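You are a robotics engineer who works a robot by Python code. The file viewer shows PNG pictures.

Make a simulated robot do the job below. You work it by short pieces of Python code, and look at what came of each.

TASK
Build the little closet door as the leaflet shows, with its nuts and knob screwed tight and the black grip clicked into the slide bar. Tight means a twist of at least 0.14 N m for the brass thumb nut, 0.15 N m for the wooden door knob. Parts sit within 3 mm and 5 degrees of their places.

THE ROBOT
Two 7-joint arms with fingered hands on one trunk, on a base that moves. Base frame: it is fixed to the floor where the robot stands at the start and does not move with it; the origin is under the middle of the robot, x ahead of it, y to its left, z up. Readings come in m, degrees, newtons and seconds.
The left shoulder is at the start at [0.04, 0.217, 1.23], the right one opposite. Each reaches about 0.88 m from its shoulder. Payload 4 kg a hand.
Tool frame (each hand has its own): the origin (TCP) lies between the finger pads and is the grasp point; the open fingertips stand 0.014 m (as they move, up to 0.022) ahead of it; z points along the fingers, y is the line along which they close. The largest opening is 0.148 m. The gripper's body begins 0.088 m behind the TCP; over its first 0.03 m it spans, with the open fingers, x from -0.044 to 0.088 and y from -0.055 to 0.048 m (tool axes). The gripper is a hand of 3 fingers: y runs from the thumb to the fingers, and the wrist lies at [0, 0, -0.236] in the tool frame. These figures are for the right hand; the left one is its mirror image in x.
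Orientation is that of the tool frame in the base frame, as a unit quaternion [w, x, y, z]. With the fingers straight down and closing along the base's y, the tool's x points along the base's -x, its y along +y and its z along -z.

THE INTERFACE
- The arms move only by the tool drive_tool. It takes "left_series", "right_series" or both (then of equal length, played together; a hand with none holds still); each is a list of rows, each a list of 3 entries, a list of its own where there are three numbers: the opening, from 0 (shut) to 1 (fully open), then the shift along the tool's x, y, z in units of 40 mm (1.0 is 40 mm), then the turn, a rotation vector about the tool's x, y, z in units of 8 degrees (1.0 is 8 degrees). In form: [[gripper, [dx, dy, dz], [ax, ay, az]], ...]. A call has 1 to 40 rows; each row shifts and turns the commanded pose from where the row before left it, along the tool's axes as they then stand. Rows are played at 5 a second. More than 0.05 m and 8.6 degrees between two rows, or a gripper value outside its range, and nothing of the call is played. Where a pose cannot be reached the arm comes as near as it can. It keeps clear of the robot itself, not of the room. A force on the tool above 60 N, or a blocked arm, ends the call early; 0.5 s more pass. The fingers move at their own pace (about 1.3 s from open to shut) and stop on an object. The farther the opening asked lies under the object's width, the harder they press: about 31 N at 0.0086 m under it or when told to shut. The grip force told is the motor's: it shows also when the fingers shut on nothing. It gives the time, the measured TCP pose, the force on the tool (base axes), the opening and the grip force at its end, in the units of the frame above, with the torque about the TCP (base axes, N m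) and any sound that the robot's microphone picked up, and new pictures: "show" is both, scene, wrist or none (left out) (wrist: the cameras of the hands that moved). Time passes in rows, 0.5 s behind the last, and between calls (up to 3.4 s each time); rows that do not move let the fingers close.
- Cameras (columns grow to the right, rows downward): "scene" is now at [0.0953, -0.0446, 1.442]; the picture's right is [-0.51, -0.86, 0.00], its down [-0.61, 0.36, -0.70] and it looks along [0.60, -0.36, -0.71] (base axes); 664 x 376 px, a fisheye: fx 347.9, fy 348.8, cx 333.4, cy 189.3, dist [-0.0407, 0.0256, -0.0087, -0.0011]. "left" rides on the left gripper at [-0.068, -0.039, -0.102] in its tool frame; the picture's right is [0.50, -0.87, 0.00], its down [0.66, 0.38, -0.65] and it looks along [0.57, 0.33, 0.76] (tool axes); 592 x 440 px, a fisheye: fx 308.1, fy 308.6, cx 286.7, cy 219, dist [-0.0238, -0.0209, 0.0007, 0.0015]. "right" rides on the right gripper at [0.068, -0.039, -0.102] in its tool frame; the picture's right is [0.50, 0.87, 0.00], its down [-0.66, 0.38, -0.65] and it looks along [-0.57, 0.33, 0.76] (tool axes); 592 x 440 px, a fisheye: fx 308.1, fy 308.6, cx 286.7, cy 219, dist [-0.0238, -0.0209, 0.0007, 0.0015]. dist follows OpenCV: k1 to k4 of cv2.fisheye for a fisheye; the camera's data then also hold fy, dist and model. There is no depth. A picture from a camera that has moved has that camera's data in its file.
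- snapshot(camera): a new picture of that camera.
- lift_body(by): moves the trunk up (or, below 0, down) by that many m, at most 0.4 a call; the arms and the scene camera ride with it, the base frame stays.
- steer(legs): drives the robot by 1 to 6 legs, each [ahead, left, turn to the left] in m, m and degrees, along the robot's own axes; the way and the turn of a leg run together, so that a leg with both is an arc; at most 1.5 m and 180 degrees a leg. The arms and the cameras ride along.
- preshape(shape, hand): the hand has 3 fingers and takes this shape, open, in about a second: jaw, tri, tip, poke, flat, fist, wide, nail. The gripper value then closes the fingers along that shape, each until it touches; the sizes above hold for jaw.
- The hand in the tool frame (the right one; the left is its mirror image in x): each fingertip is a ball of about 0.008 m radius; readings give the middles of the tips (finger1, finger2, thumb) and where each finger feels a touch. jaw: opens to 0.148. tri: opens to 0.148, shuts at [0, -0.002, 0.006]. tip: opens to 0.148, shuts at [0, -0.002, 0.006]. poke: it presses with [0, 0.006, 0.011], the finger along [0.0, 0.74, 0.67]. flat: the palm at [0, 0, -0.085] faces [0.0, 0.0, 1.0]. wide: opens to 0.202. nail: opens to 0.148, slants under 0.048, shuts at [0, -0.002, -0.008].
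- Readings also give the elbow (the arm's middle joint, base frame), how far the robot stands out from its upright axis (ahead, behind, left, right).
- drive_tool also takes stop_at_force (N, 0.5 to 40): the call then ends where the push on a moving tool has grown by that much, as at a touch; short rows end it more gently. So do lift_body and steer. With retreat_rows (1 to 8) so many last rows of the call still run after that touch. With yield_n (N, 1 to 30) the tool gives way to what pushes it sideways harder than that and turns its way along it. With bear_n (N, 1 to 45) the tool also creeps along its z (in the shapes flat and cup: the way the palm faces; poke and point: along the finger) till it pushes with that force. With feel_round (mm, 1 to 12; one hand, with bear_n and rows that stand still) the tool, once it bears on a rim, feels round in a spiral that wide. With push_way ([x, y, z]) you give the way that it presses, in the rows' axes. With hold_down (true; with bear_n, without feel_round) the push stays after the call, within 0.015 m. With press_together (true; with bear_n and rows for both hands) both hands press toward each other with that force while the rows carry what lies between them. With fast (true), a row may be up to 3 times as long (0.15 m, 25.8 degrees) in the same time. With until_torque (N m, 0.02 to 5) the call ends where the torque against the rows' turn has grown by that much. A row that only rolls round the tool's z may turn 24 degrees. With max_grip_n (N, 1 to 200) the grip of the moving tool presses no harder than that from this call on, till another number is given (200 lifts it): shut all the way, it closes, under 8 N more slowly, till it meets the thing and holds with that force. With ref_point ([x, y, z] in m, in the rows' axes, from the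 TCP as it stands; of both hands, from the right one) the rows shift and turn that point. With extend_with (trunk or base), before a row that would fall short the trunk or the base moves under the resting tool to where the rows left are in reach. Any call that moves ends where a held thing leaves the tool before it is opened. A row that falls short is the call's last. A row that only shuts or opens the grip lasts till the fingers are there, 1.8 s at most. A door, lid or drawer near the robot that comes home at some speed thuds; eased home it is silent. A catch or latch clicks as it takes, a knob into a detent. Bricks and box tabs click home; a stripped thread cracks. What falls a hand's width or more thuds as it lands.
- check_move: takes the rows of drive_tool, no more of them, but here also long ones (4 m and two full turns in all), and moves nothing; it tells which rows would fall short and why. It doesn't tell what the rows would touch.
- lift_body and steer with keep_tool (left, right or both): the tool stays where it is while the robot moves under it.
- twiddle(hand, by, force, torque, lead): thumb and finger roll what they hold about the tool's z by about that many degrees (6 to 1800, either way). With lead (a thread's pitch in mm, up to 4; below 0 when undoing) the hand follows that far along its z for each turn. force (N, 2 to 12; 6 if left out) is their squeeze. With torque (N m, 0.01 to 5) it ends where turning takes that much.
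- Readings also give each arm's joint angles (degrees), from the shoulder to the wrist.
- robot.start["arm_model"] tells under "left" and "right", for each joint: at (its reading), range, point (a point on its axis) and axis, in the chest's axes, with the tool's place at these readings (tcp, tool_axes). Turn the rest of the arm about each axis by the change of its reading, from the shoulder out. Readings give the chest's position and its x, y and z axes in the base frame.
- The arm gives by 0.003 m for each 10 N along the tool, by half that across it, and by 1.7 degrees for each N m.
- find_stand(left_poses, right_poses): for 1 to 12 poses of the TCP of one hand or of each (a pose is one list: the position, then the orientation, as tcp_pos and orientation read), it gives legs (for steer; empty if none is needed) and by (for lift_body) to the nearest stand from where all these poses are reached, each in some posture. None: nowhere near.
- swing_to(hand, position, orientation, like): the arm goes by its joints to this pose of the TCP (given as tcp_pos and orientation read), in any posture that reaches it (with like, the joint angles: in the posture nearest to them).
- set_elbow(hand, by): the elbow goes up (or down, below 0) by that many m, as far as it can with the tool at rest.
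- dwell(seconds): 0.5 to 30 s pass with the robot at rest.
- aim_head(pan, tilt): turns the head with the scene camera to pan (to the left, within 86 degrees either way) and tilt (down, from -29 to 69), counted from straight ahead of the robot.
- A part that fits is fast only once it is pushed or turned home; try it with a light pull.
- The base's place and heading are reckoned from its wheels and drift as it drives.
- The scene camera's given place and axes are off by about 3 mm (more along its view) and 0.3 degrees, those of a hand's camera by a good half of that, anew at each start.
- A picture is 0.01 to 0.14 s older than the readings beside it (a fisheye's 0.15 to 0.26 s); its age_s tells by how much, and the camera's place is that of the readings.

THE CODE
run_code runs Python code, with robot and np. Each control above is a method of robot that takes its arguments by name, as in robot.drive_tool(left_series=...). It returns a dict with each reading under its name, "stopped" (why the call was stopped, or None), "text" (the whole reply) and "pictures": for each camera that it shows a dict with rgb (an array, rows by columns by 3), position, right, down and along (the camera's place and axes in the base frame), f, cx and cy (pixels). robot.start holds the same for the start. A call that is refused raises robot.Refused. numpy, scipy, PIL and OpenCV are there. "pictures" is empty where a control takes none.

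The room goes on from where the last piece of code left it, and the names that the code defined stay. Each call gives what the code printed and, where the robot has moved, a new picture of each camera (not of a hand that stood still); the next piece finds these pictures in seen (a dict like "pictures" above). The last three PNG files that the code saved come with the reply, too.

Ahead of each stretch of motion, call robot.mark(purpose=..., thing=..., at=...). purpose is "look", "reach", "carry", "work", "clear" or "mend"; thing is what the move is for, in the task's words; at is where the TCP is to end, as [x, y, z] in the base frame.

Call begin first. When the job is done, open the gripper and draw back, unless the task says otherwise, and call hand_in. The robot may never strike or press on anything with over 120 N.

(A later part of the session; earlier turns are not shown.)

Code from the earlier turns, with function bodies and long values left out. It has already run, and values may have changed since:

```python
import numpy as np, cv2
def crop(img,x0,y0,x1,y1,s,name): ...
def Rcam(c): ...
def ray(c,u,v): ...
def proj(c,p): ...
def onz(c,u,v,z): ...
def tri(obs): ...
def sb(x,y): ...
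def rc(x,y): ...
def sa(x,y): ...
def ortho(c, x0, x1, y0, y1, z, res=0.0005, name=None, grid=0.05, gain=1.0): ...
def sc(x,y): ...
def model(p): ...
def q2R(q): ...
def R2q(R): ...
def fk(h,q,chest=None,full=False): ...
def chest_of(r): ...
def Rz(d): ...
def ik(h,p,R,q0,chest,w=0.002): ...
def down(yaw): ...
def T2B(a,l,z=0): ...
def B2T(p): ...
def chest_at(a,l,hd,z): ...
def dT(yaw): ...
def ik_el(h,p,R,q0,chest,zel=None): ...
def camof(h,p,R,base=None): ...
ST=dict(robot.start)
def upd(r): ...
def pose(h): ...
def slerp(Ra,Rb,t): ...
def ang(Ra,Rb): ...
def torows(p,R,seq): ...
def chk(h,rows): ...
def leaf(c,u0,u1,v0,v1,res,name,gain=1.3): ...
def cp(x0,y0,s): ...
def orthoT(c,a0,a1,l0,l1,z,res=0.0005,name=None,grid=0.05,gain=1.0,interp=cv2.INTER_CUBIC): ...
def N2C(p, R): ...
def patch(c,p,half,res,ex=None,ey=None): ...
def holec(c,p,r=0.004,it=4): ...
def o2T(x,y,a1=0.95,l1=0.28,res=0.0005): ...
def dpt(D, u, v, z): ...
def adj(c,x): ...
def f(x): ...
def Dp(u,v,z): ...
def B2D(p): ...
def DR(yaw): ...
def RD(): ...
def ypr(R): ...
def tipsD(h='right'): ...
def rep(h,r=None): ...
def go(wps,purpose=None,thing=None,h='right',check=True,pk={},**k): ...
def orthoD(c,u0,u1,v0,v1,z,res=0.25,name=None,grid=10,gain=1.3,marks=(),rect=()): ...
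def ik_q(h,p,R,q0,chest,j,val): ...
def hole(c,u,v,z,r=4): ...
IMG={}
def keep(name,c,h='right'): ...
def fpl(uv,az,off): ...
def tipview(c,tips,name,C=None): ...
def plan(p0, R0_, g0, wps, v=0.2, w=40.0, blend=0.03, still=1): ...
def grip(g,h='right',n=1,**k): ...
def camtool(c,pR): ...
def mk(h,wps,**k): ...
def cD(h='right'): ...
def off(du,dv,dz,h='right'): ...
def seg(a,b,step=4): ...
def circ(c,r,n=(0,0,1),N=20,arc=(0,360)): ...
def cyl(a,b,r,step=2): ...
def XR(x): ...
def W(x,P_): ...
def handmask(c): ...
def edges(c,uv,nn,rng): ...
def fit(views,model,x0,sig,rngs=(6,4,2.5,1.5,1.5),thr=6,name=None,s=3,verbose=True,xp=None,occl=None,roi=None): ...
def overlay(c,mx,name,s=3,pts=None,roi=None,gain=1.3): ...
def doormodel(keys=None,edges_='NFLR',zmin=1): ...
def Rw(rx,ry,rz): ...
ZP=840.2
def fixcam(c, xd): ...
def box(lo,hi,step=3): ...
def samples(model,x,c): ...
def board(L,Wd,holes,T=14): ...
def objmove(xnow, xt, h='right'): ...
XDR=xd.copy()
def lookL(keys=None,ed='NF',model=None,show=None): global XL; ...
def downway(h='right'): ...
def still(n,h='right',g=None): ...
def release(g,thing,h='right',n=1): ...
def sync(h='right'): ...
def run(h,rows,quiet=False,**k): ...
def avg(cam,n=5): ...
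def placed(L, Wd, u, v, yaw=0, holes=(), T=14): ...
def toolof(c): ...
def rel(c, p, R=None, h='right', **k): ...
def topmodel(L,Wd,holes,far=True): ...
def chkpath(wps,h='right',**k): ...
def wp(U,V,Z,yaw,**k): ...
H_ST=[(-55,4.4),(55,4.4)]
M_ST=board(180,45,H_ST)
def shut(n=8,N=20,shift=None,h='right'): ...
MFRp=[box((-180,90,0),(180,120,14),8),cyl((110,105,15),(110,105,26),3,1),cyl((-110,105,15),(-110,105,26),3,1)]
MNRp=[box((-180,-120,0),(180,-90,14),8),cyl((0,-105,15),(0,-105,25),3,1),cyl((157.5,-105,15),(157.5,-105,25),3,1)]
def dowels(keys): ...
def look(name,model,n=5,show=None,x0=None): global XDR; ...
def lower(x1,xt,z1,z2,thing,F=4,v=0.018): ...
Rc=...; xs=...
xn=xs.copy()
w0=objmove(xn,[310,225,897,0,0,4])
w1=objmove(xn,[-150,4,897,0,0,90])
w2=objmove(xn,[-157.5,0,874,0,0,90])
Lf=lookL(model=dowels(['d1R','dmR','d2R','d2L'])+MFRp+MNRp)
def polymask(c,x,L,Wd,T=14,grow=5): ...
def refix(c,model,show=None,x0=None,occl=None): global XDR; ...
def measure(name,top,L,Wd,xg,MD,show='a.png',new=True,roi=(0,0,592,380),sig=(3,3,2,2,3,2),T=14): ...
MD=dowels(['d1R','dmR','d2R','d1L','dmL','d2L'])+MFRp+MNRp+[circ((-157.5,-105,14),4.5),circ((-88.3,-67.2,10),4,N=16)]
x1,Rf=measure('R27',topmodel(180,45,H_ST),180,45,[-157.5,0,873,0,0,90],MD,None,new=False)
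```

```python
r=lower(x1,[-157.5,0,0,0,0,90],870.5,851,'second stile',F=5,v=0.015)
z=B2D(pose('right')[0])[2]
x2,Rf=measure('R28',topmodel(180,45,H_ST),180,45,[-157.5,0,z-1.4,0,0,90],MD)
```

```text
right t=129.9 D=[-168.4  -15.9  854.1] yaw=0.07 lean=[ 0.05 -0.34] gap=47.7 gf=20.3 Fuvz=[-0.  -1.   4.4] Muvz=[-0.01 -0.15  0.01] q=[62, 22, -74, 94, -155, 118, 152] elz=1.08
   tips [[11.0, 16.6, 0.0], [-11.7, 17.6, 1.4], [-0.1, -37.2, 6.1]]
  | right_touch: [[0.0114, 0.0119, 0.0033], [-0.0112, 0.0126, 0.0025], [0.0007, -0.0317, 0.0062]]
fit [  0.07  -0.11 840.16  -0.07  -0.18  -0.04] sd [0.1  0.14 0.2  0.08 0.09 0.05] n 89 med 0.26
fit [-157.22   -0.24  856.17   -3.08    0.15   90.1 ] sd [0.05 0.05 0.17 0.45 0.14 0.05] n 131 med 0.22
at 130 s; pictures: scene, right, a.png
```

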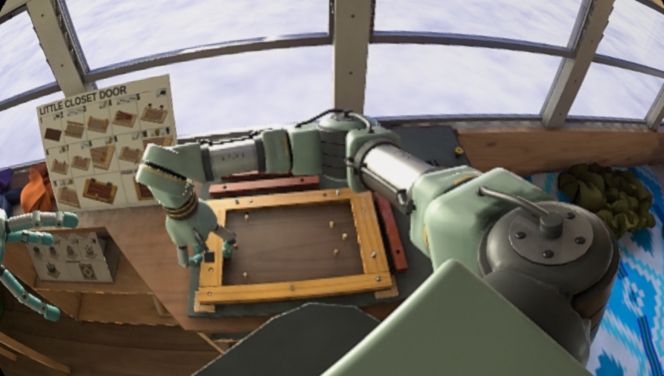

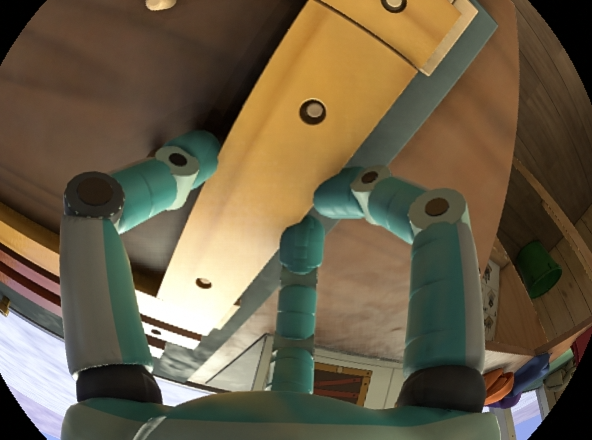

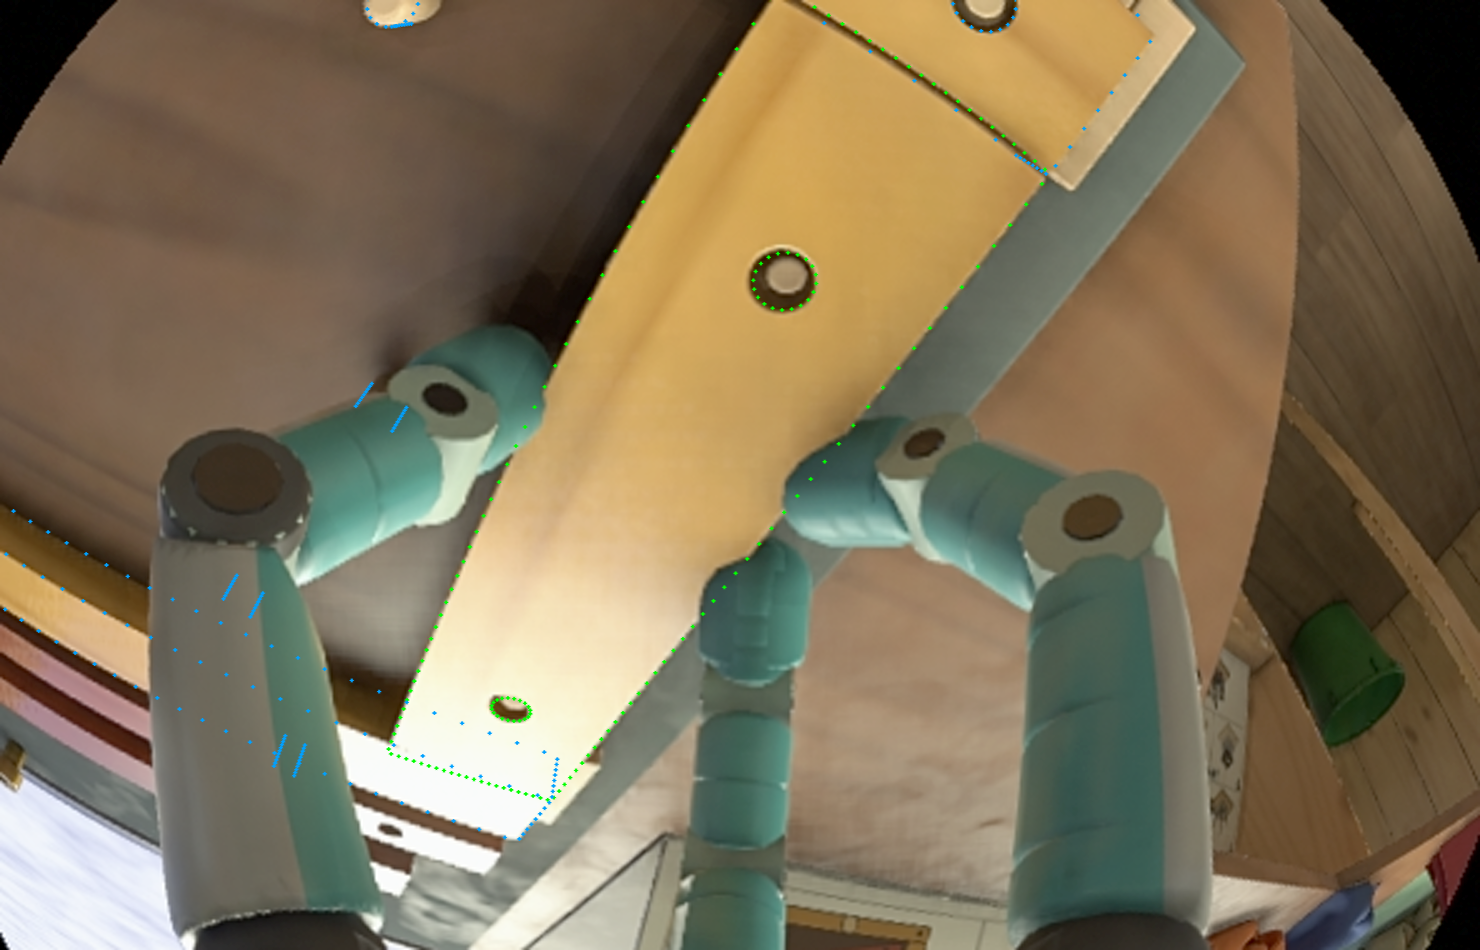

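```python
go([dict(p=off(0,0,1))],pk=dict(v=0.02,still=0),quiet=True,check=False)
release(0.44,'second stile')
go([dict(p=off(0,0,42),v=0.1),wp(-35,188,905,90,g=0.325),wp(-24,200,880,90,v=0.08)],'reach','middle batten',pk=dict(v=0.2,blend=0.015,still=3))
Rc=keep('R29',avg('right'))
H_M=[(-110,4.5),(110,4.5)]; T_M=topmodel(270,25,H_M); H_B=[(-90,4.5),(90,4.5)]; T_B=topmodel(256,22,H_B)
xs=fit(Rc,T_M,[-24,208,846,0,0,0],[3,3,1.5,.3,.3,1],rngs=(8,6,4,2.5,1.5))
xb=fit(Rc,T_B,[-54,160.5,846,0,0,0],[3,3,1.5,.3,.3,1],rngs=(8,6,4,2.5,1.5))
overlay(Rc,[(T_M,xs),(T_B,xb)],'a.png')
print(B2D(toolof(Rc)[0]),tipsD())
crop(avg('left')['rgb'],200,30,440,200,6,'b.png')
```

```text
right t=136.9 D=[-24.1 199.7 880.1] yaw=90.06 lean=[-0.14 -0.18] gap=47.6 gf=0.1 Fuvz=[ 0.2 -0.2  0.5] Muvz=[ 0.   -0.01  0.  ] q=[77, 41, -88, 71, -127, 96, 36] elz=1.17
   tips [[28.4, 15.9, 6.2], [-28.2, 15.8, 6.2], [-0.5, -32.3, 6.1]]
  | right_mean force: [0.09, -0.18, -0.1]
fit [-15.46 209.05 852.53  -0.22  -0.18  -0.14] sd [0.85 0.09 0.38 0.3  0.21 0.06] n 141 med 0.24
fit [-54.34 160.02 845.48   0.53   0.39  -0.43] sd [0.09 0.14 0.23 0.26 0.13 0.09] n 156 med 0.31
[-23.7175 200.5972 880.8009] [[  4.2944 183.8588 873.8819]
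 [-52.3056 183.9004 874.0186]
 [-24.6554 232.0291 873.8984]]
at 137 s; pictures: scene, right, a.png, b.png
```

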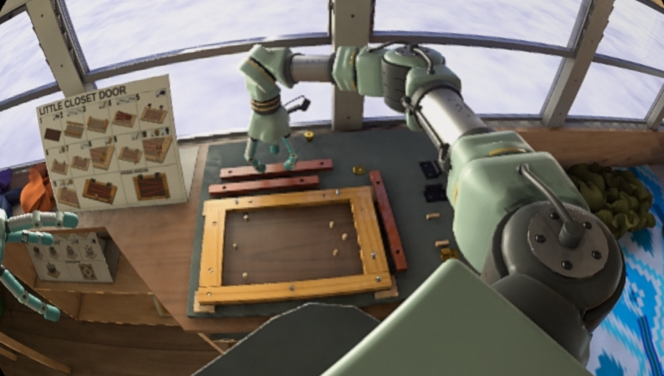

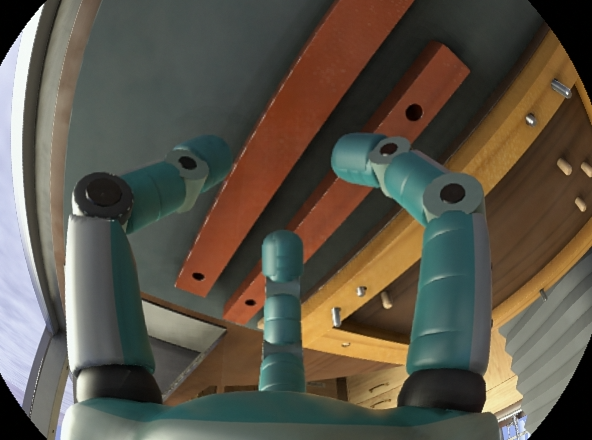

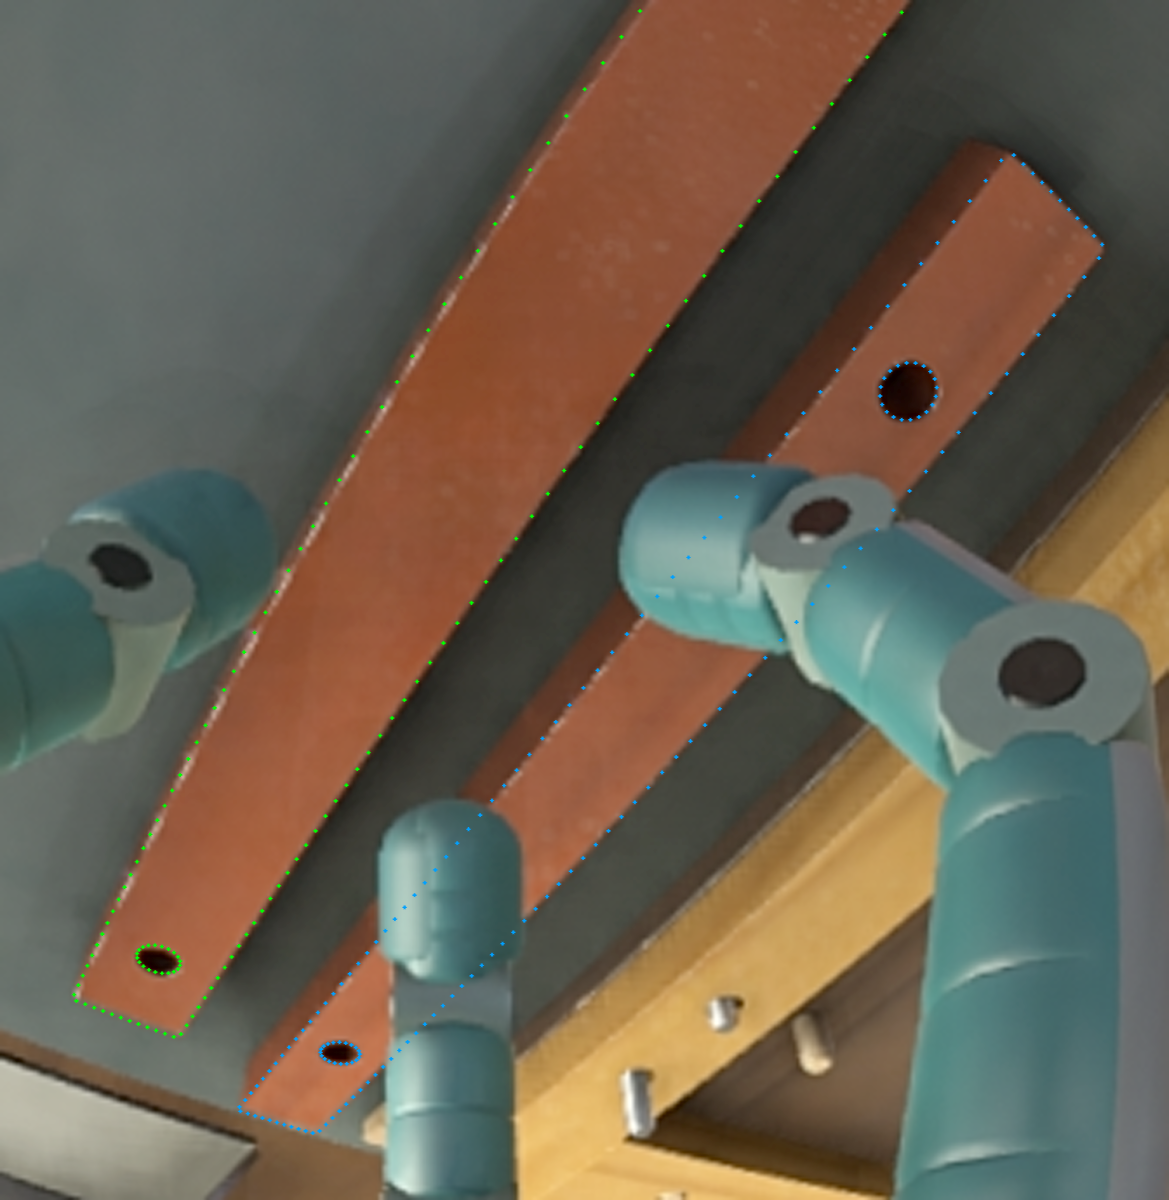

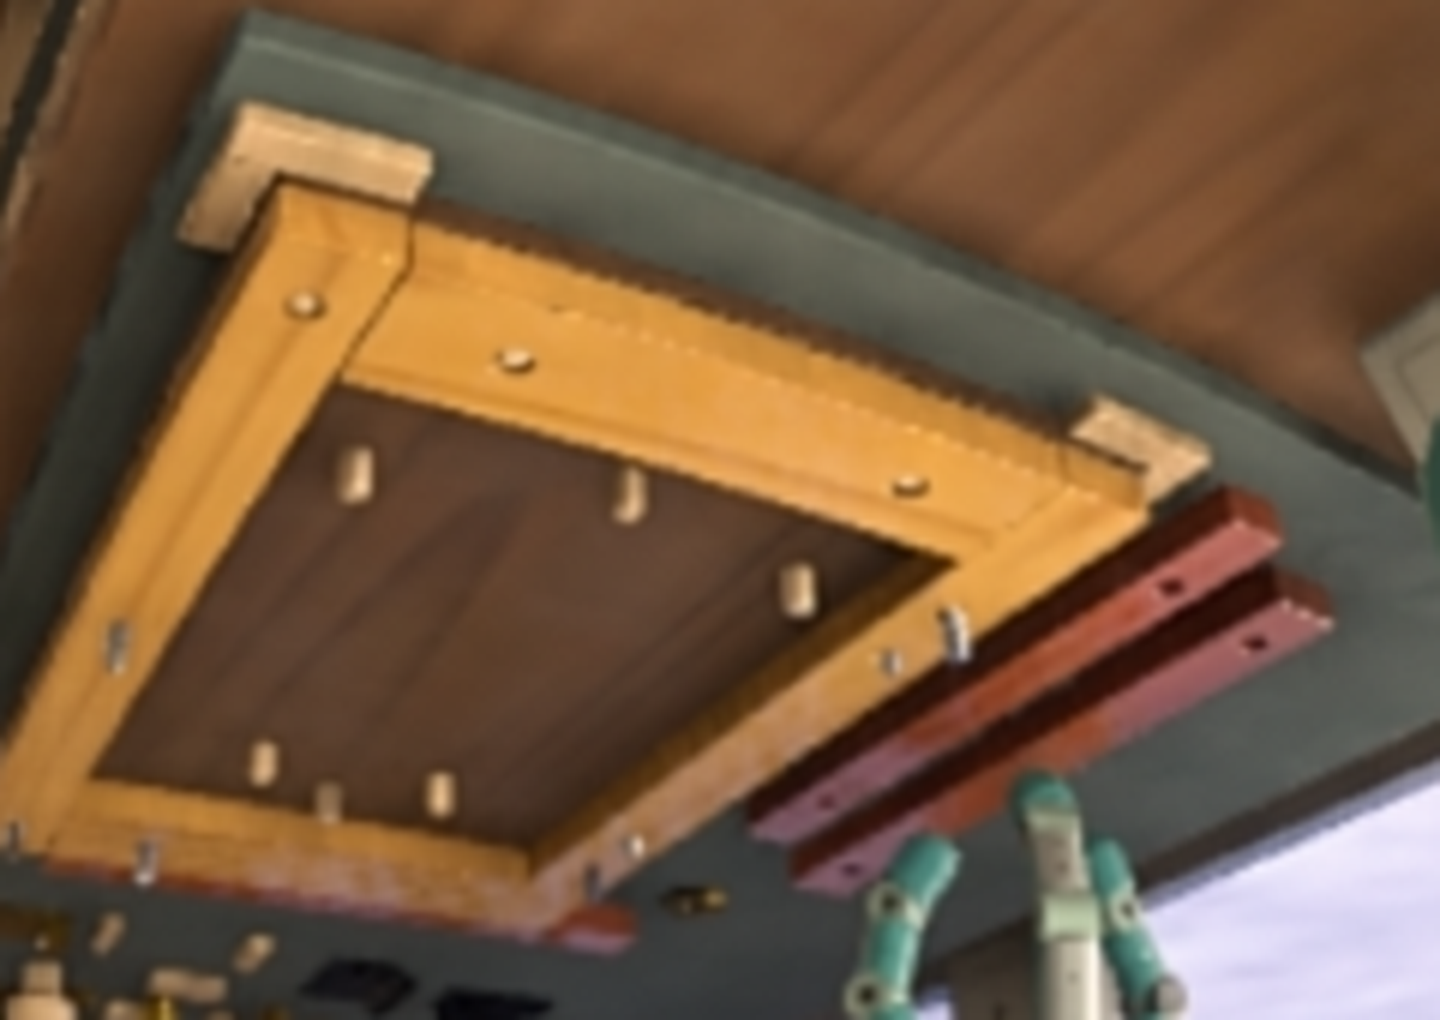

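```python
for Wd in (25,26,27):
    xs=fit(Rc,topmodel(269,Wd,H_M),[-24,208,845.5,0,0,0],[3,3,1.5,.3,.3,1],rngs=(4,2.5,1.5))
```

```text
fit [-15.51 209.04 852.48  -0.23  -0.2   -0.13] sd [0.86 0.09 0.38 0.29 0.21 0.06] n 141 med 0.25
fit [-21.23 208.05 847.97  -0.1   -0.01  -0.19] sd [0.8  0.09 0.36 0.29 0.2  0.06] n 144 med 0.13
fit [-27.16 207.04 843.43   0.06   0.19  -0.23] sd [0.77 0.09 0.37 0.29 0.19 0.06] n 148 med 0.11
at 137 s; pictures: none, as the robot has not moved
```

```python
T_M=topmodel(269,26.5,H_M)
def pick(Rc,U,V,yaw,thing,zmid=866,N=20,shift=None,lift=12,n=8):
    w1=rel(Rc,Dp(U,V,zmid),DR(yaw)); w2=rel(Rc,Dp(U,V,842),DR(yaw))
    go([w1,w2],'reach',thing,pk=dict(v=0.025,still=0,blend=0.003),stop_at_force=2.5)
    if B2D(pose('right')[0])[2]>849.3: print('stopped high'); return None
    shut(n,N,shift)
    if ST['right_grasp_force']<0.75*N: shut(4,N)
    if ST['right_grasp_force']<0.75*N: return None
    go([dict(p=off(0,0,lift),v=0.03)],'carry',thing,pk=dict(still=3))
    return keep('R%d'%(len(IMG)+100),avg('right'))
Rc=pick(Rc,-24,199.5,89.8,'middle batten')
if Rc:
    t=B2D(toolof(Rc)[0]); xs=fit(Rc,T_M,np.r_[t+[0,9,-1],0,0,0],[1.5,3,1.5,5,3,2],rngs=(10,8,6,4,2.5,1.5),name='a.png'); print(t)
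```

```text
right t=139.3 D=[-24.8 197.8 846.5] yaw=90.06 lean=[-0.05 -0.25] gap=48.2 gf=0.1 Fuvz=[ 0.3 -0.7  0.7] Muvz=[-0.   -0.02  0.02] q=[73, 40, -87, 68, -127, 93, 37] elz=1.15
   tips [[28.4, 15.9, 6.2], [-28.2, 15.8, 6.2], [-0.5, -32.3, 6.1]]
  STOPPED: stopped in row 9 (right hand): the force on the tool changed by as much as was asked; the commanded pose now lies on the row's line, as far along as the tool got
  | right_touch: [[0.0286, 0.0144, 0.015], -, -]
  | stopped in row 9 (right hand): the force on the tool changed by as much as was asked; the commanded pose now lies on the row's line, as far along as the tool got
right t=142.0 D=[-24.8 197.6 846.5] yaw=90.06 lean=[-0.14 -0.18] gap=29.6 gf=19.8 Fuvz=[ 0.5 -0.3  0.1] Muvz=[-0.02 -0.05 -0.01] q=[73, 40, -87, 68, -127, 93, 37] elz=1.15
   tips [[8.3, 8.0, 1.3], [-5.9, 8.3, 2.5], [0.2, -26.2, 6.0]]
  | right_mean force: [-0.13, -0.07, 0.34]
  | right_touch: [[0.0065, 0.004, 0.0043], [-0.0046, 0.0038, 0.0044], [0.0001, -0.0224, 0.0065]]
right t=143.2 D=[-23.6 199.  858.7] yaw=90.06 lean=[-0.14 -0.18] gap=29.6 gf=19.6 Fuvz=[ 0.6 -0.6  0.4] Muvz=[ 0.01  0.   -0.06] q=[74, 40, -88, 70, -127, 94, 37] elz=1.15
   tips [[7.5, 7.0, 1.4], [-5.8, 7.4, 2.5], [-0.3, -28.1, 6.0]]
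  | right_mean force: [0.12, 0.48, -0.72]
  | right_touch: [[0.008, 0.0015, 0.0024], [-0.0056, 0.0028, 0.0032], [0.0004, -0.024, 0.0059]]
fit [-23.5  209.44 857.13  -4.02   0.48   0.82] sd [0.82 0.08 0.36 1.04 0.16 0.05] n 138 med 0.13
[-23.3857 198.1459 858.7901]
at 143 s; pictures: scene, right, a.png
```

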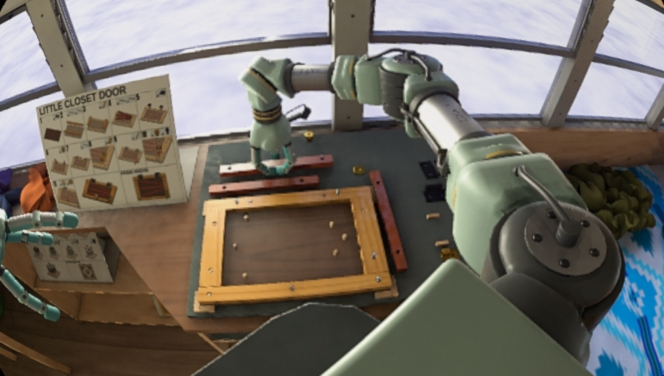

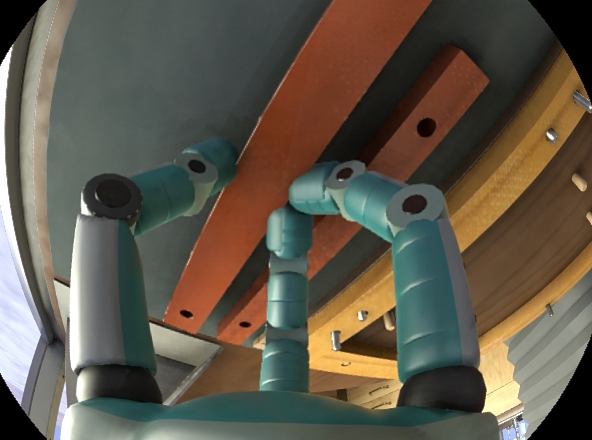

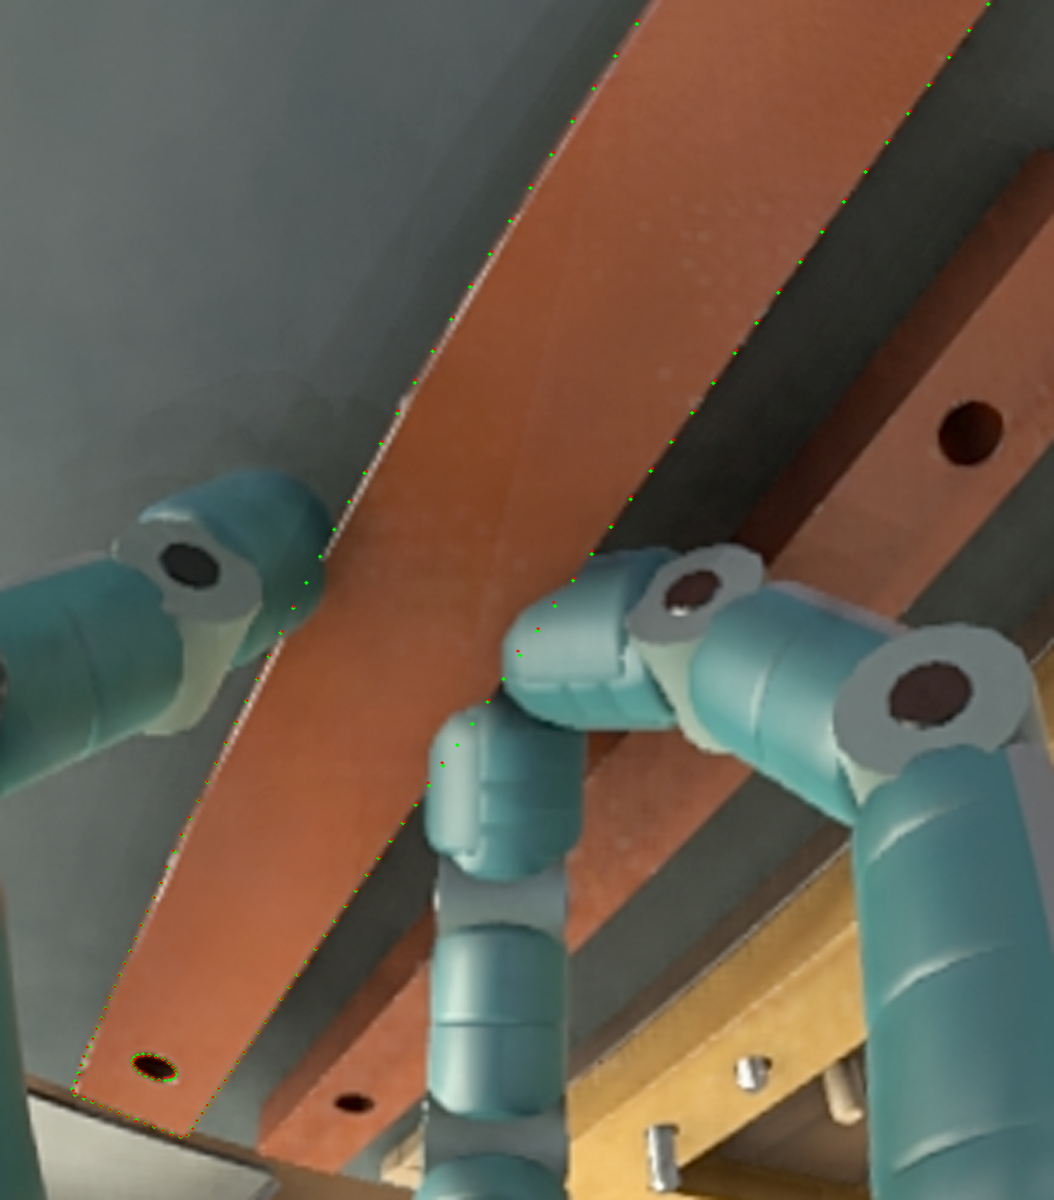

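```python
xn=xs.copy(); xn[3]=-3.5
w0=objmove(xn,[-22,198,896,0,0,0]); w1=objmove(xn,[0,6,896,0,0,0]); w2=objmove(xn,[0,0,873,0,0,0]); w0['v']=0.08; w2['v']=0.05
go([w0,w1,w2],'carry','middle batten',pk=dict(v=0.14,blend=0.015,still=5))
MSL=[box((-180,-90,0),(-135,90,14),8),circ((-157.5,55,14),4.5),circ((-157.5,-55,14),4.5),circ((-157.5,-105,14),4.5)]
FRAME=[seg((-180,120,14),(180,120,14),8),seg((-180,-120,14),(180,-120,14),8),seg((-180,-120,14),(-180,120,14),8),seg((180,-120,14),(180,120,14),8)]
MD=dowels(['d1R','d2R','d1L','d2L'])+MFRp+MNRp+MSL[1:]+[seg((-180,-90,14),(-180,90,14),6)]
x1,Rf=measure('R31',T_M,269,26,[0,0,873,0,0,0],MD,sig=(1.5,3,1.5,3,3,2))
Sc=avg('scene',8)
MS=dowels(['d1R','d2R','d1L','d2L'])+[circ((u,v,14),4.5,N=12) for u,v in [(-157.5,55),(-157.5,-55),(-157.5,-105),(157.5,55)]]+[seg((-180,120,14),(180,120,14),8),seg((-135,-90,14),(135,-90,14),8),seg((-180,-120,14),(-180,120,14),8),seg((180,-120,14),(180,120,14),8),seg((-180,-120,0),(180,-120,0),8)]
XS=fit(Sc,MS,[0,0,842,0,0,0],[3,3,3,.3,.3,.4],rngs=(3,2,1.5,1.5),name='b.png'); Sf=fixcam(Sc,XS)
for u in (-110,110): print(hole(Sf,x1[0]+u,x1[1],W(x1,np.array([u,0,0.]))[2]*1000)[0].round(2))
```

```text
right t=146.9 D=[ -1.4 -12.  874.6] yaw=89.20 lean=[0.36 3.48] gap=29.8 gf=19.9 Fuvz=[-0.4 -0.2  0. ] Muvz=[-0.02 -0.01  0.01] q=[70, 48, -90, 124, -146, 105, 80] elz=1.14
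   tips [[7.5, 7.0, 1.4], [-5.8, 7.4, 2.5], [-0.3, -28.1, 6.0]]
  | right_mean force: [0.25, -0.22, -0.69]
  | right_touch: [[0.008, 0.0017, 0.004], [-0.006, 0.0026, 0.0029], [-0.0002, -0.0247, 0.0059]]
fit [ -0.03   1.03 839.75   0.07  -0.07   0.04] sd [0.1  0.09 0.08 0.08 0.04 0.04] n 243 med 0.28
fit [ -1.6   -0.54 872.85  -0.74  -0.14   0.16] sd [0.9  0.06 0.37 1.04 0.18 0.05] n 132 med 0.22
fit [  1.36  -2.16 847.24  -0.05   0.04  -0.04] sd [0.2  0.36 0.57 0.15 0.19 0.11] n 274 med 0.32
[-111.76   -1.76  872.57]
[108.19   0.28 873.13]
at 147 s; pictures: scene, right, a.png, b.png
```

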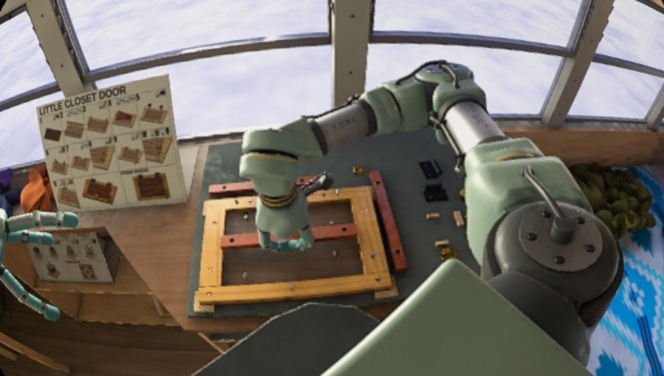

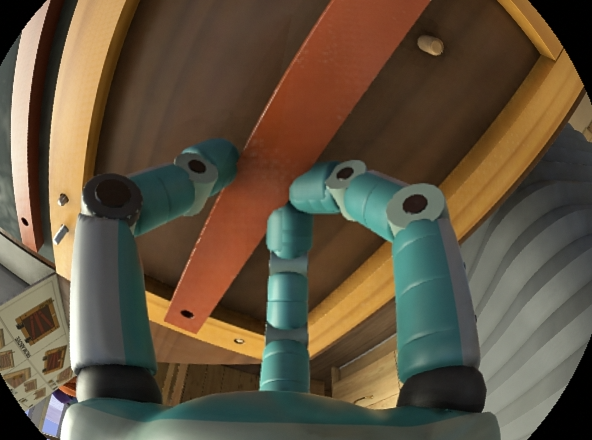

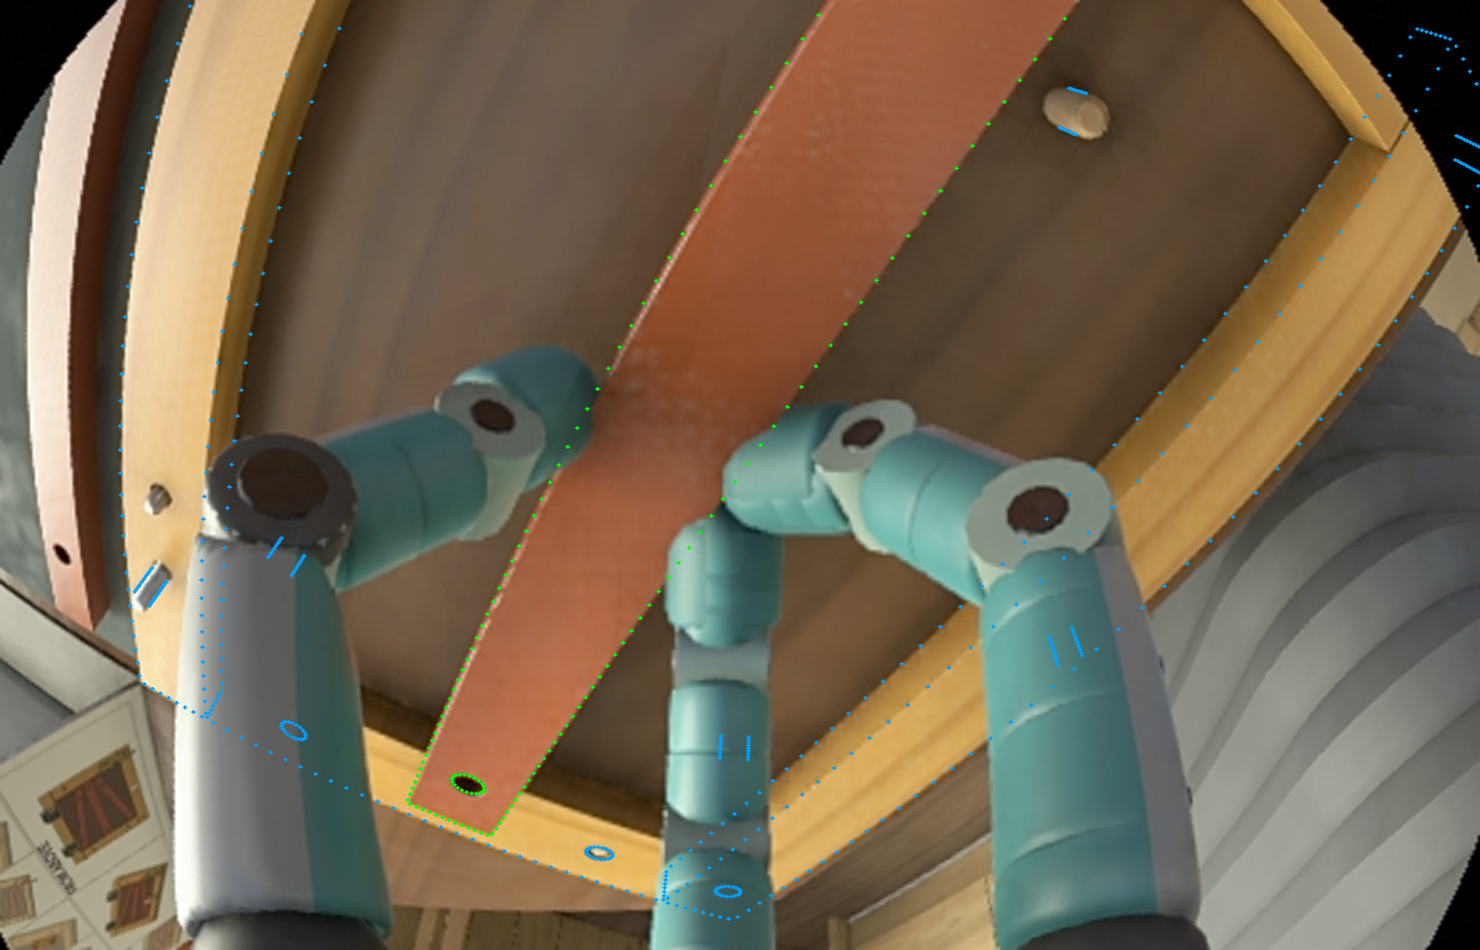

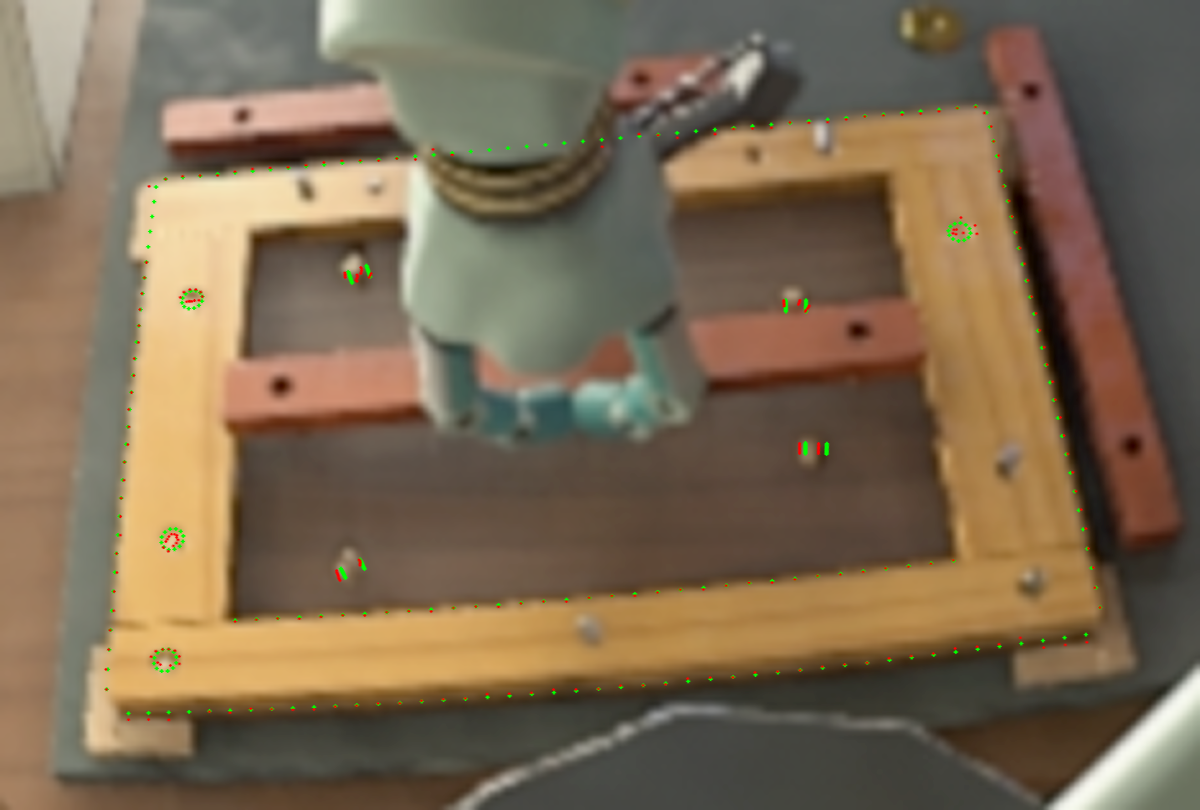

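```python
x1[0]=-1.6
r=lower(x1,[0,0,0,0,0,0],871,851,'middle batten',F=5,v=0.015)
z=B2D(pose('right')[0])[2]
x2,Rf=measure('R32',T_M,269,26,[0,0,z-1.5,0,0,0],MD,sig=(1.0,3,1.5,3,3,2))
```

```text
right t=149.2 D=[  1.  -11.5 854.6] yaw=88.62 lean=[0.1  4.42] gap=29.9 gf=19.7 Fuvz=[1.2 0.3 4.3] Muvz=[ 0.    0.02 -0.01] q=[68, 48, -91, 123, -148, 103, 81] elz=1.13
   tips [[7.5, 7.0, 1.4], [-5.8, 7.4, 2.5], [-0.3, -28.1, 6.0]]
  | right_touch: [[0.0081, 0.0019, 0.0043], [-0.0055, 0.0016, 0.0031], [0.0001, -0.0236, 0.0059]]
fit [  0.44   0.72 840.18   0.15  -0.04   0.09] sd [0.09 0.1  0.07 0.07 0.04 0.04] n 235 med 0.31
fit [  0.27  -0.29 853.85   0.2    0.51  -0.42] sd [0.7  0.05 0.32 0.92 0.15 0.04] n 131 med 0.11
at 149 s; pictures: scene, right, a.png
```

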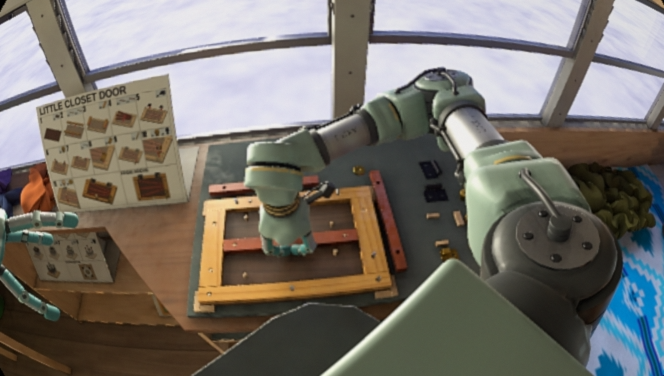

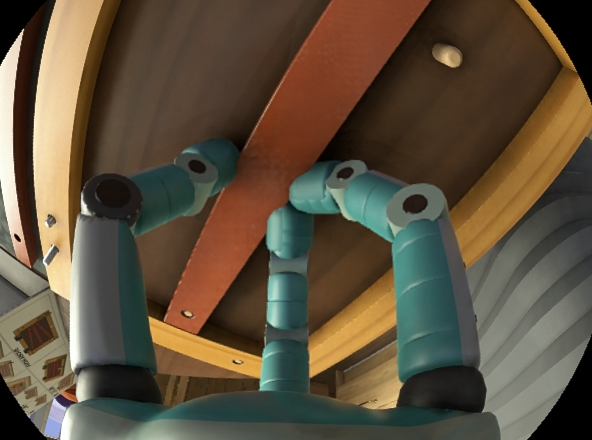

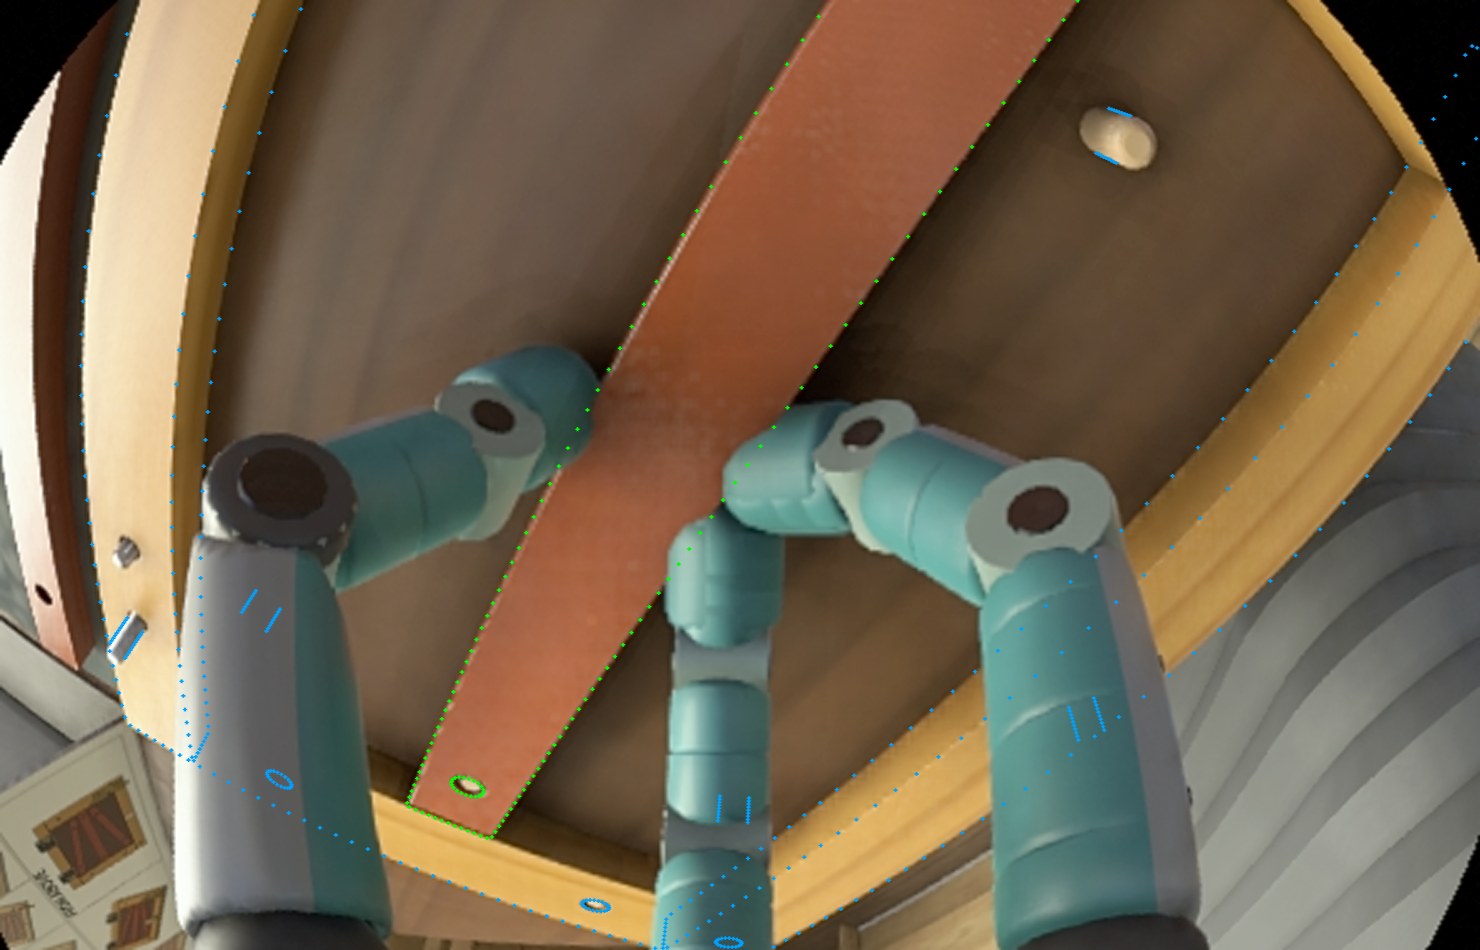

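```python
def letgo(g,thing):
    sync(); go([dict(p=off(0,0,0.8))],pk=dict(v=0.02,still=0),quiet=True,check=False) if False else None
    release(g,thing)
sync(); release(0.33,'middle batten')
go([dict(p=off(0,0,45),v=0.1),wp(-42,145,905,90,g=0.3),wp(-45,152,882,90,v=0.08)],'reach','upper batten',pk=dict(v=0.18,blend=0.015,still=3))
Rc=keep('R33',avg('right'))
xb=fit(Rc,T_B,[-54.3,160,845.5,0,0,0],[3,3,1.5,.3,.3,1],rngs=(8,6,4,2.5,1.5),name='a.png')
print(B2D(toolof(Rc)[0]),tipsD())
```

```text
right t=154.3 D=[-44.8 152.5 879.5] yaw=90.06 lean=[ 0.25 -0.05] gap=43.3 gf=0.0 Fuvz=[-0.7 -0.1  0.7] Muvz=[0.   0.   0.03] q=[76, 41, -87, 82, -130, 98, 46] elz=1.16
   tips [[26.2, 14.4, 6.6], [-26.0, 14.6, 6.6], [0.1, -29.0, 6.2]]
  | right_mean force: [-0.02, 0.03, -0.19]
fit [-55.77 161.95 843.83   0.18   0.31  -0.3 ] sd [0.12 0.09 0.34 0.29 0.18 0.06] n 164 med 0.21
[-45.327  153.9492 878.8093] [[-18.5173 138.0827 873.0272]
 [-70.7166 137.8286 872.7979]
 [-44.6637 181.4559 873.2765]]
at 154 s; pictures: scene, right, a.png
```

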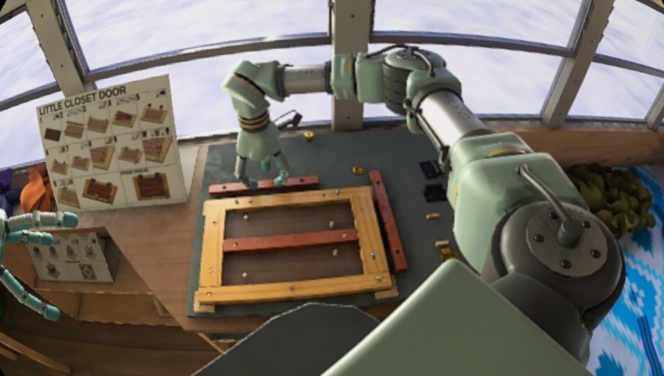

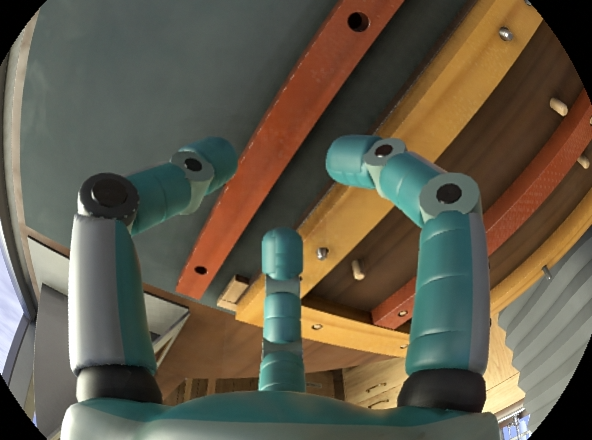

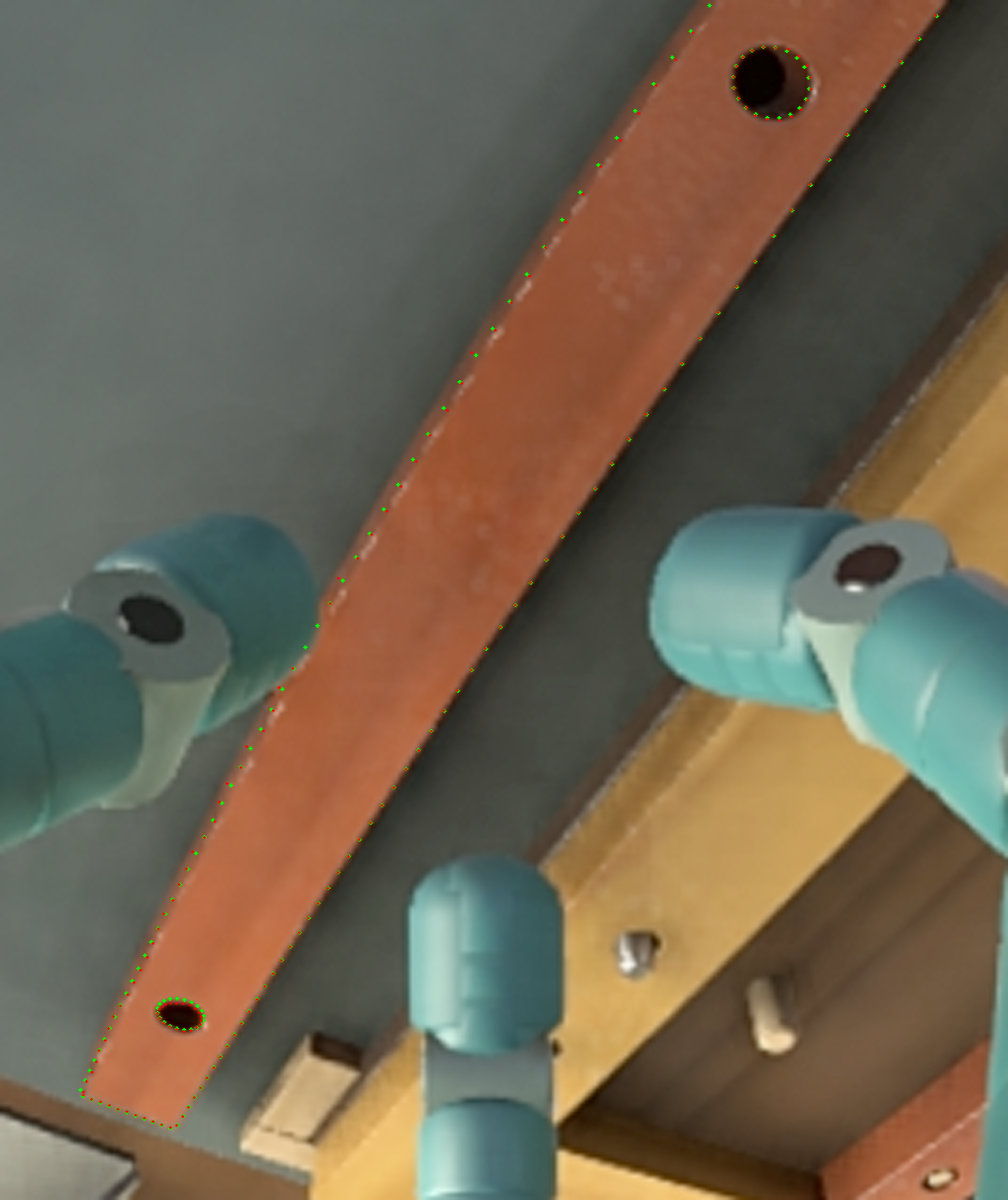

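```python
T_B=topmodel(255,20.5,H_B)
xb=fit(Rc,T_B,[-55.5,161.5,844,0,0,0],[3,3,1.5,.3,.3,1],rngs=(3,2.5,1.5))
Rc=pick(Rc,xb[0]+8,xb[1]-7.5,89.8,'upper batten')
if Rc:
    t=B2D(toolof(Rc)[0]); xs=fit(Rc,T_B,np.r_[t+[-8,9,-1],0,0,0],[3,3,3,5,3,2],rngs=(10,8,6,4,2.5,1.5),name='a.png'); print(t)
```

```text
fit [-55.94 162.08 846.17  -0.23  -0.68   0.01] sd [0.1  0.09 0.32 0.29 0.18 0.06] n 161 med 0.24
right t=156.8 D=[-47.5 153.1 846.6] yaw=90.06 lean=[-0.23 -0.11] gap=44.4 gf=0.0 Fuvz=[-0.5 -0.4  0.3] Muvz=[-0.01  0.02 -0.01] q=[72, 40, -87, 79, -130, 94, 47] elz=1.14
   tips [[26.2, 14.4, 6.6], [-26.0, 14.6, 6.6], [0.1, -29.0, 6.2]]
  STOPPED: stopped in row 9 (right hand): the force on the tool changed by as much as was asked; the commanded pose now lies on the row's line, as far along as the tool got
  | right_touch: [-, [-0.0251, 0.0156, 0.0154], [0.0028, -0.0327, 0.0149]]
  | stopped in row 9 (right hand): the force on the tool changed by as much as was asked; the commanded pose now lies on the row's line, as far along as the tool got
right t=159.0 D=[-47.5 152.8 846.3] yaw=90.06 lean=[-0.23 -0.11] gap=25.4 gf=20.0 Fuvz=[0.  0.  0.8] Muvz=[ 0.03 -0.01  0.01] q=[72, 40, -87, 79, -130, 94, 47] elz=1.15
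   tips [[5.3, 7.9, 2.1], [-7.1, 8.0, 0.2], [0.0, -22.2, 6.3]]
  | right_mean force: [-0.03, -0.24, 1.35]
  | right_touch: [[0.0041, 0.0045, 0.0039], [-0.0052, 0.0042, 0.0043], [0.0002, -0.0193, 0.0064]]
right t=160.2 D=[-46.3 152.3 859.4] yaw=90.06 lean=[-0.23 -0.11] gap=25.0 gf=20.6 Fuvz=[-0.6 -0.6 -0.3] Muvz=[-0.02  0.02  0.  ] q=[74, 40, -87, 80, -130, 96, 46] elz=1.15
   tips [[5.0, 7.9, 2.2], [-7.7, 7.2, 1.6], [-0.3, -24.0, 6.3]]
  | right_mean force: [-0.16, 0.18, -0.2]
  | right_touch: [[0.0045, 0.0016, 0.0041], [-0.0076, 0.0017, 0.0033], [0.0005, -0.019, 0.0053]]
fit [-56.3  163.82 862.2   -9.88  -3.3   -0.17] sd [0.12 0.08 0.26 1.55 0.14 0.06] n 144 med 0.4
[-46.8497 152.6179 859.1112]
at 160 s; pictures: scene, right, a.png
```

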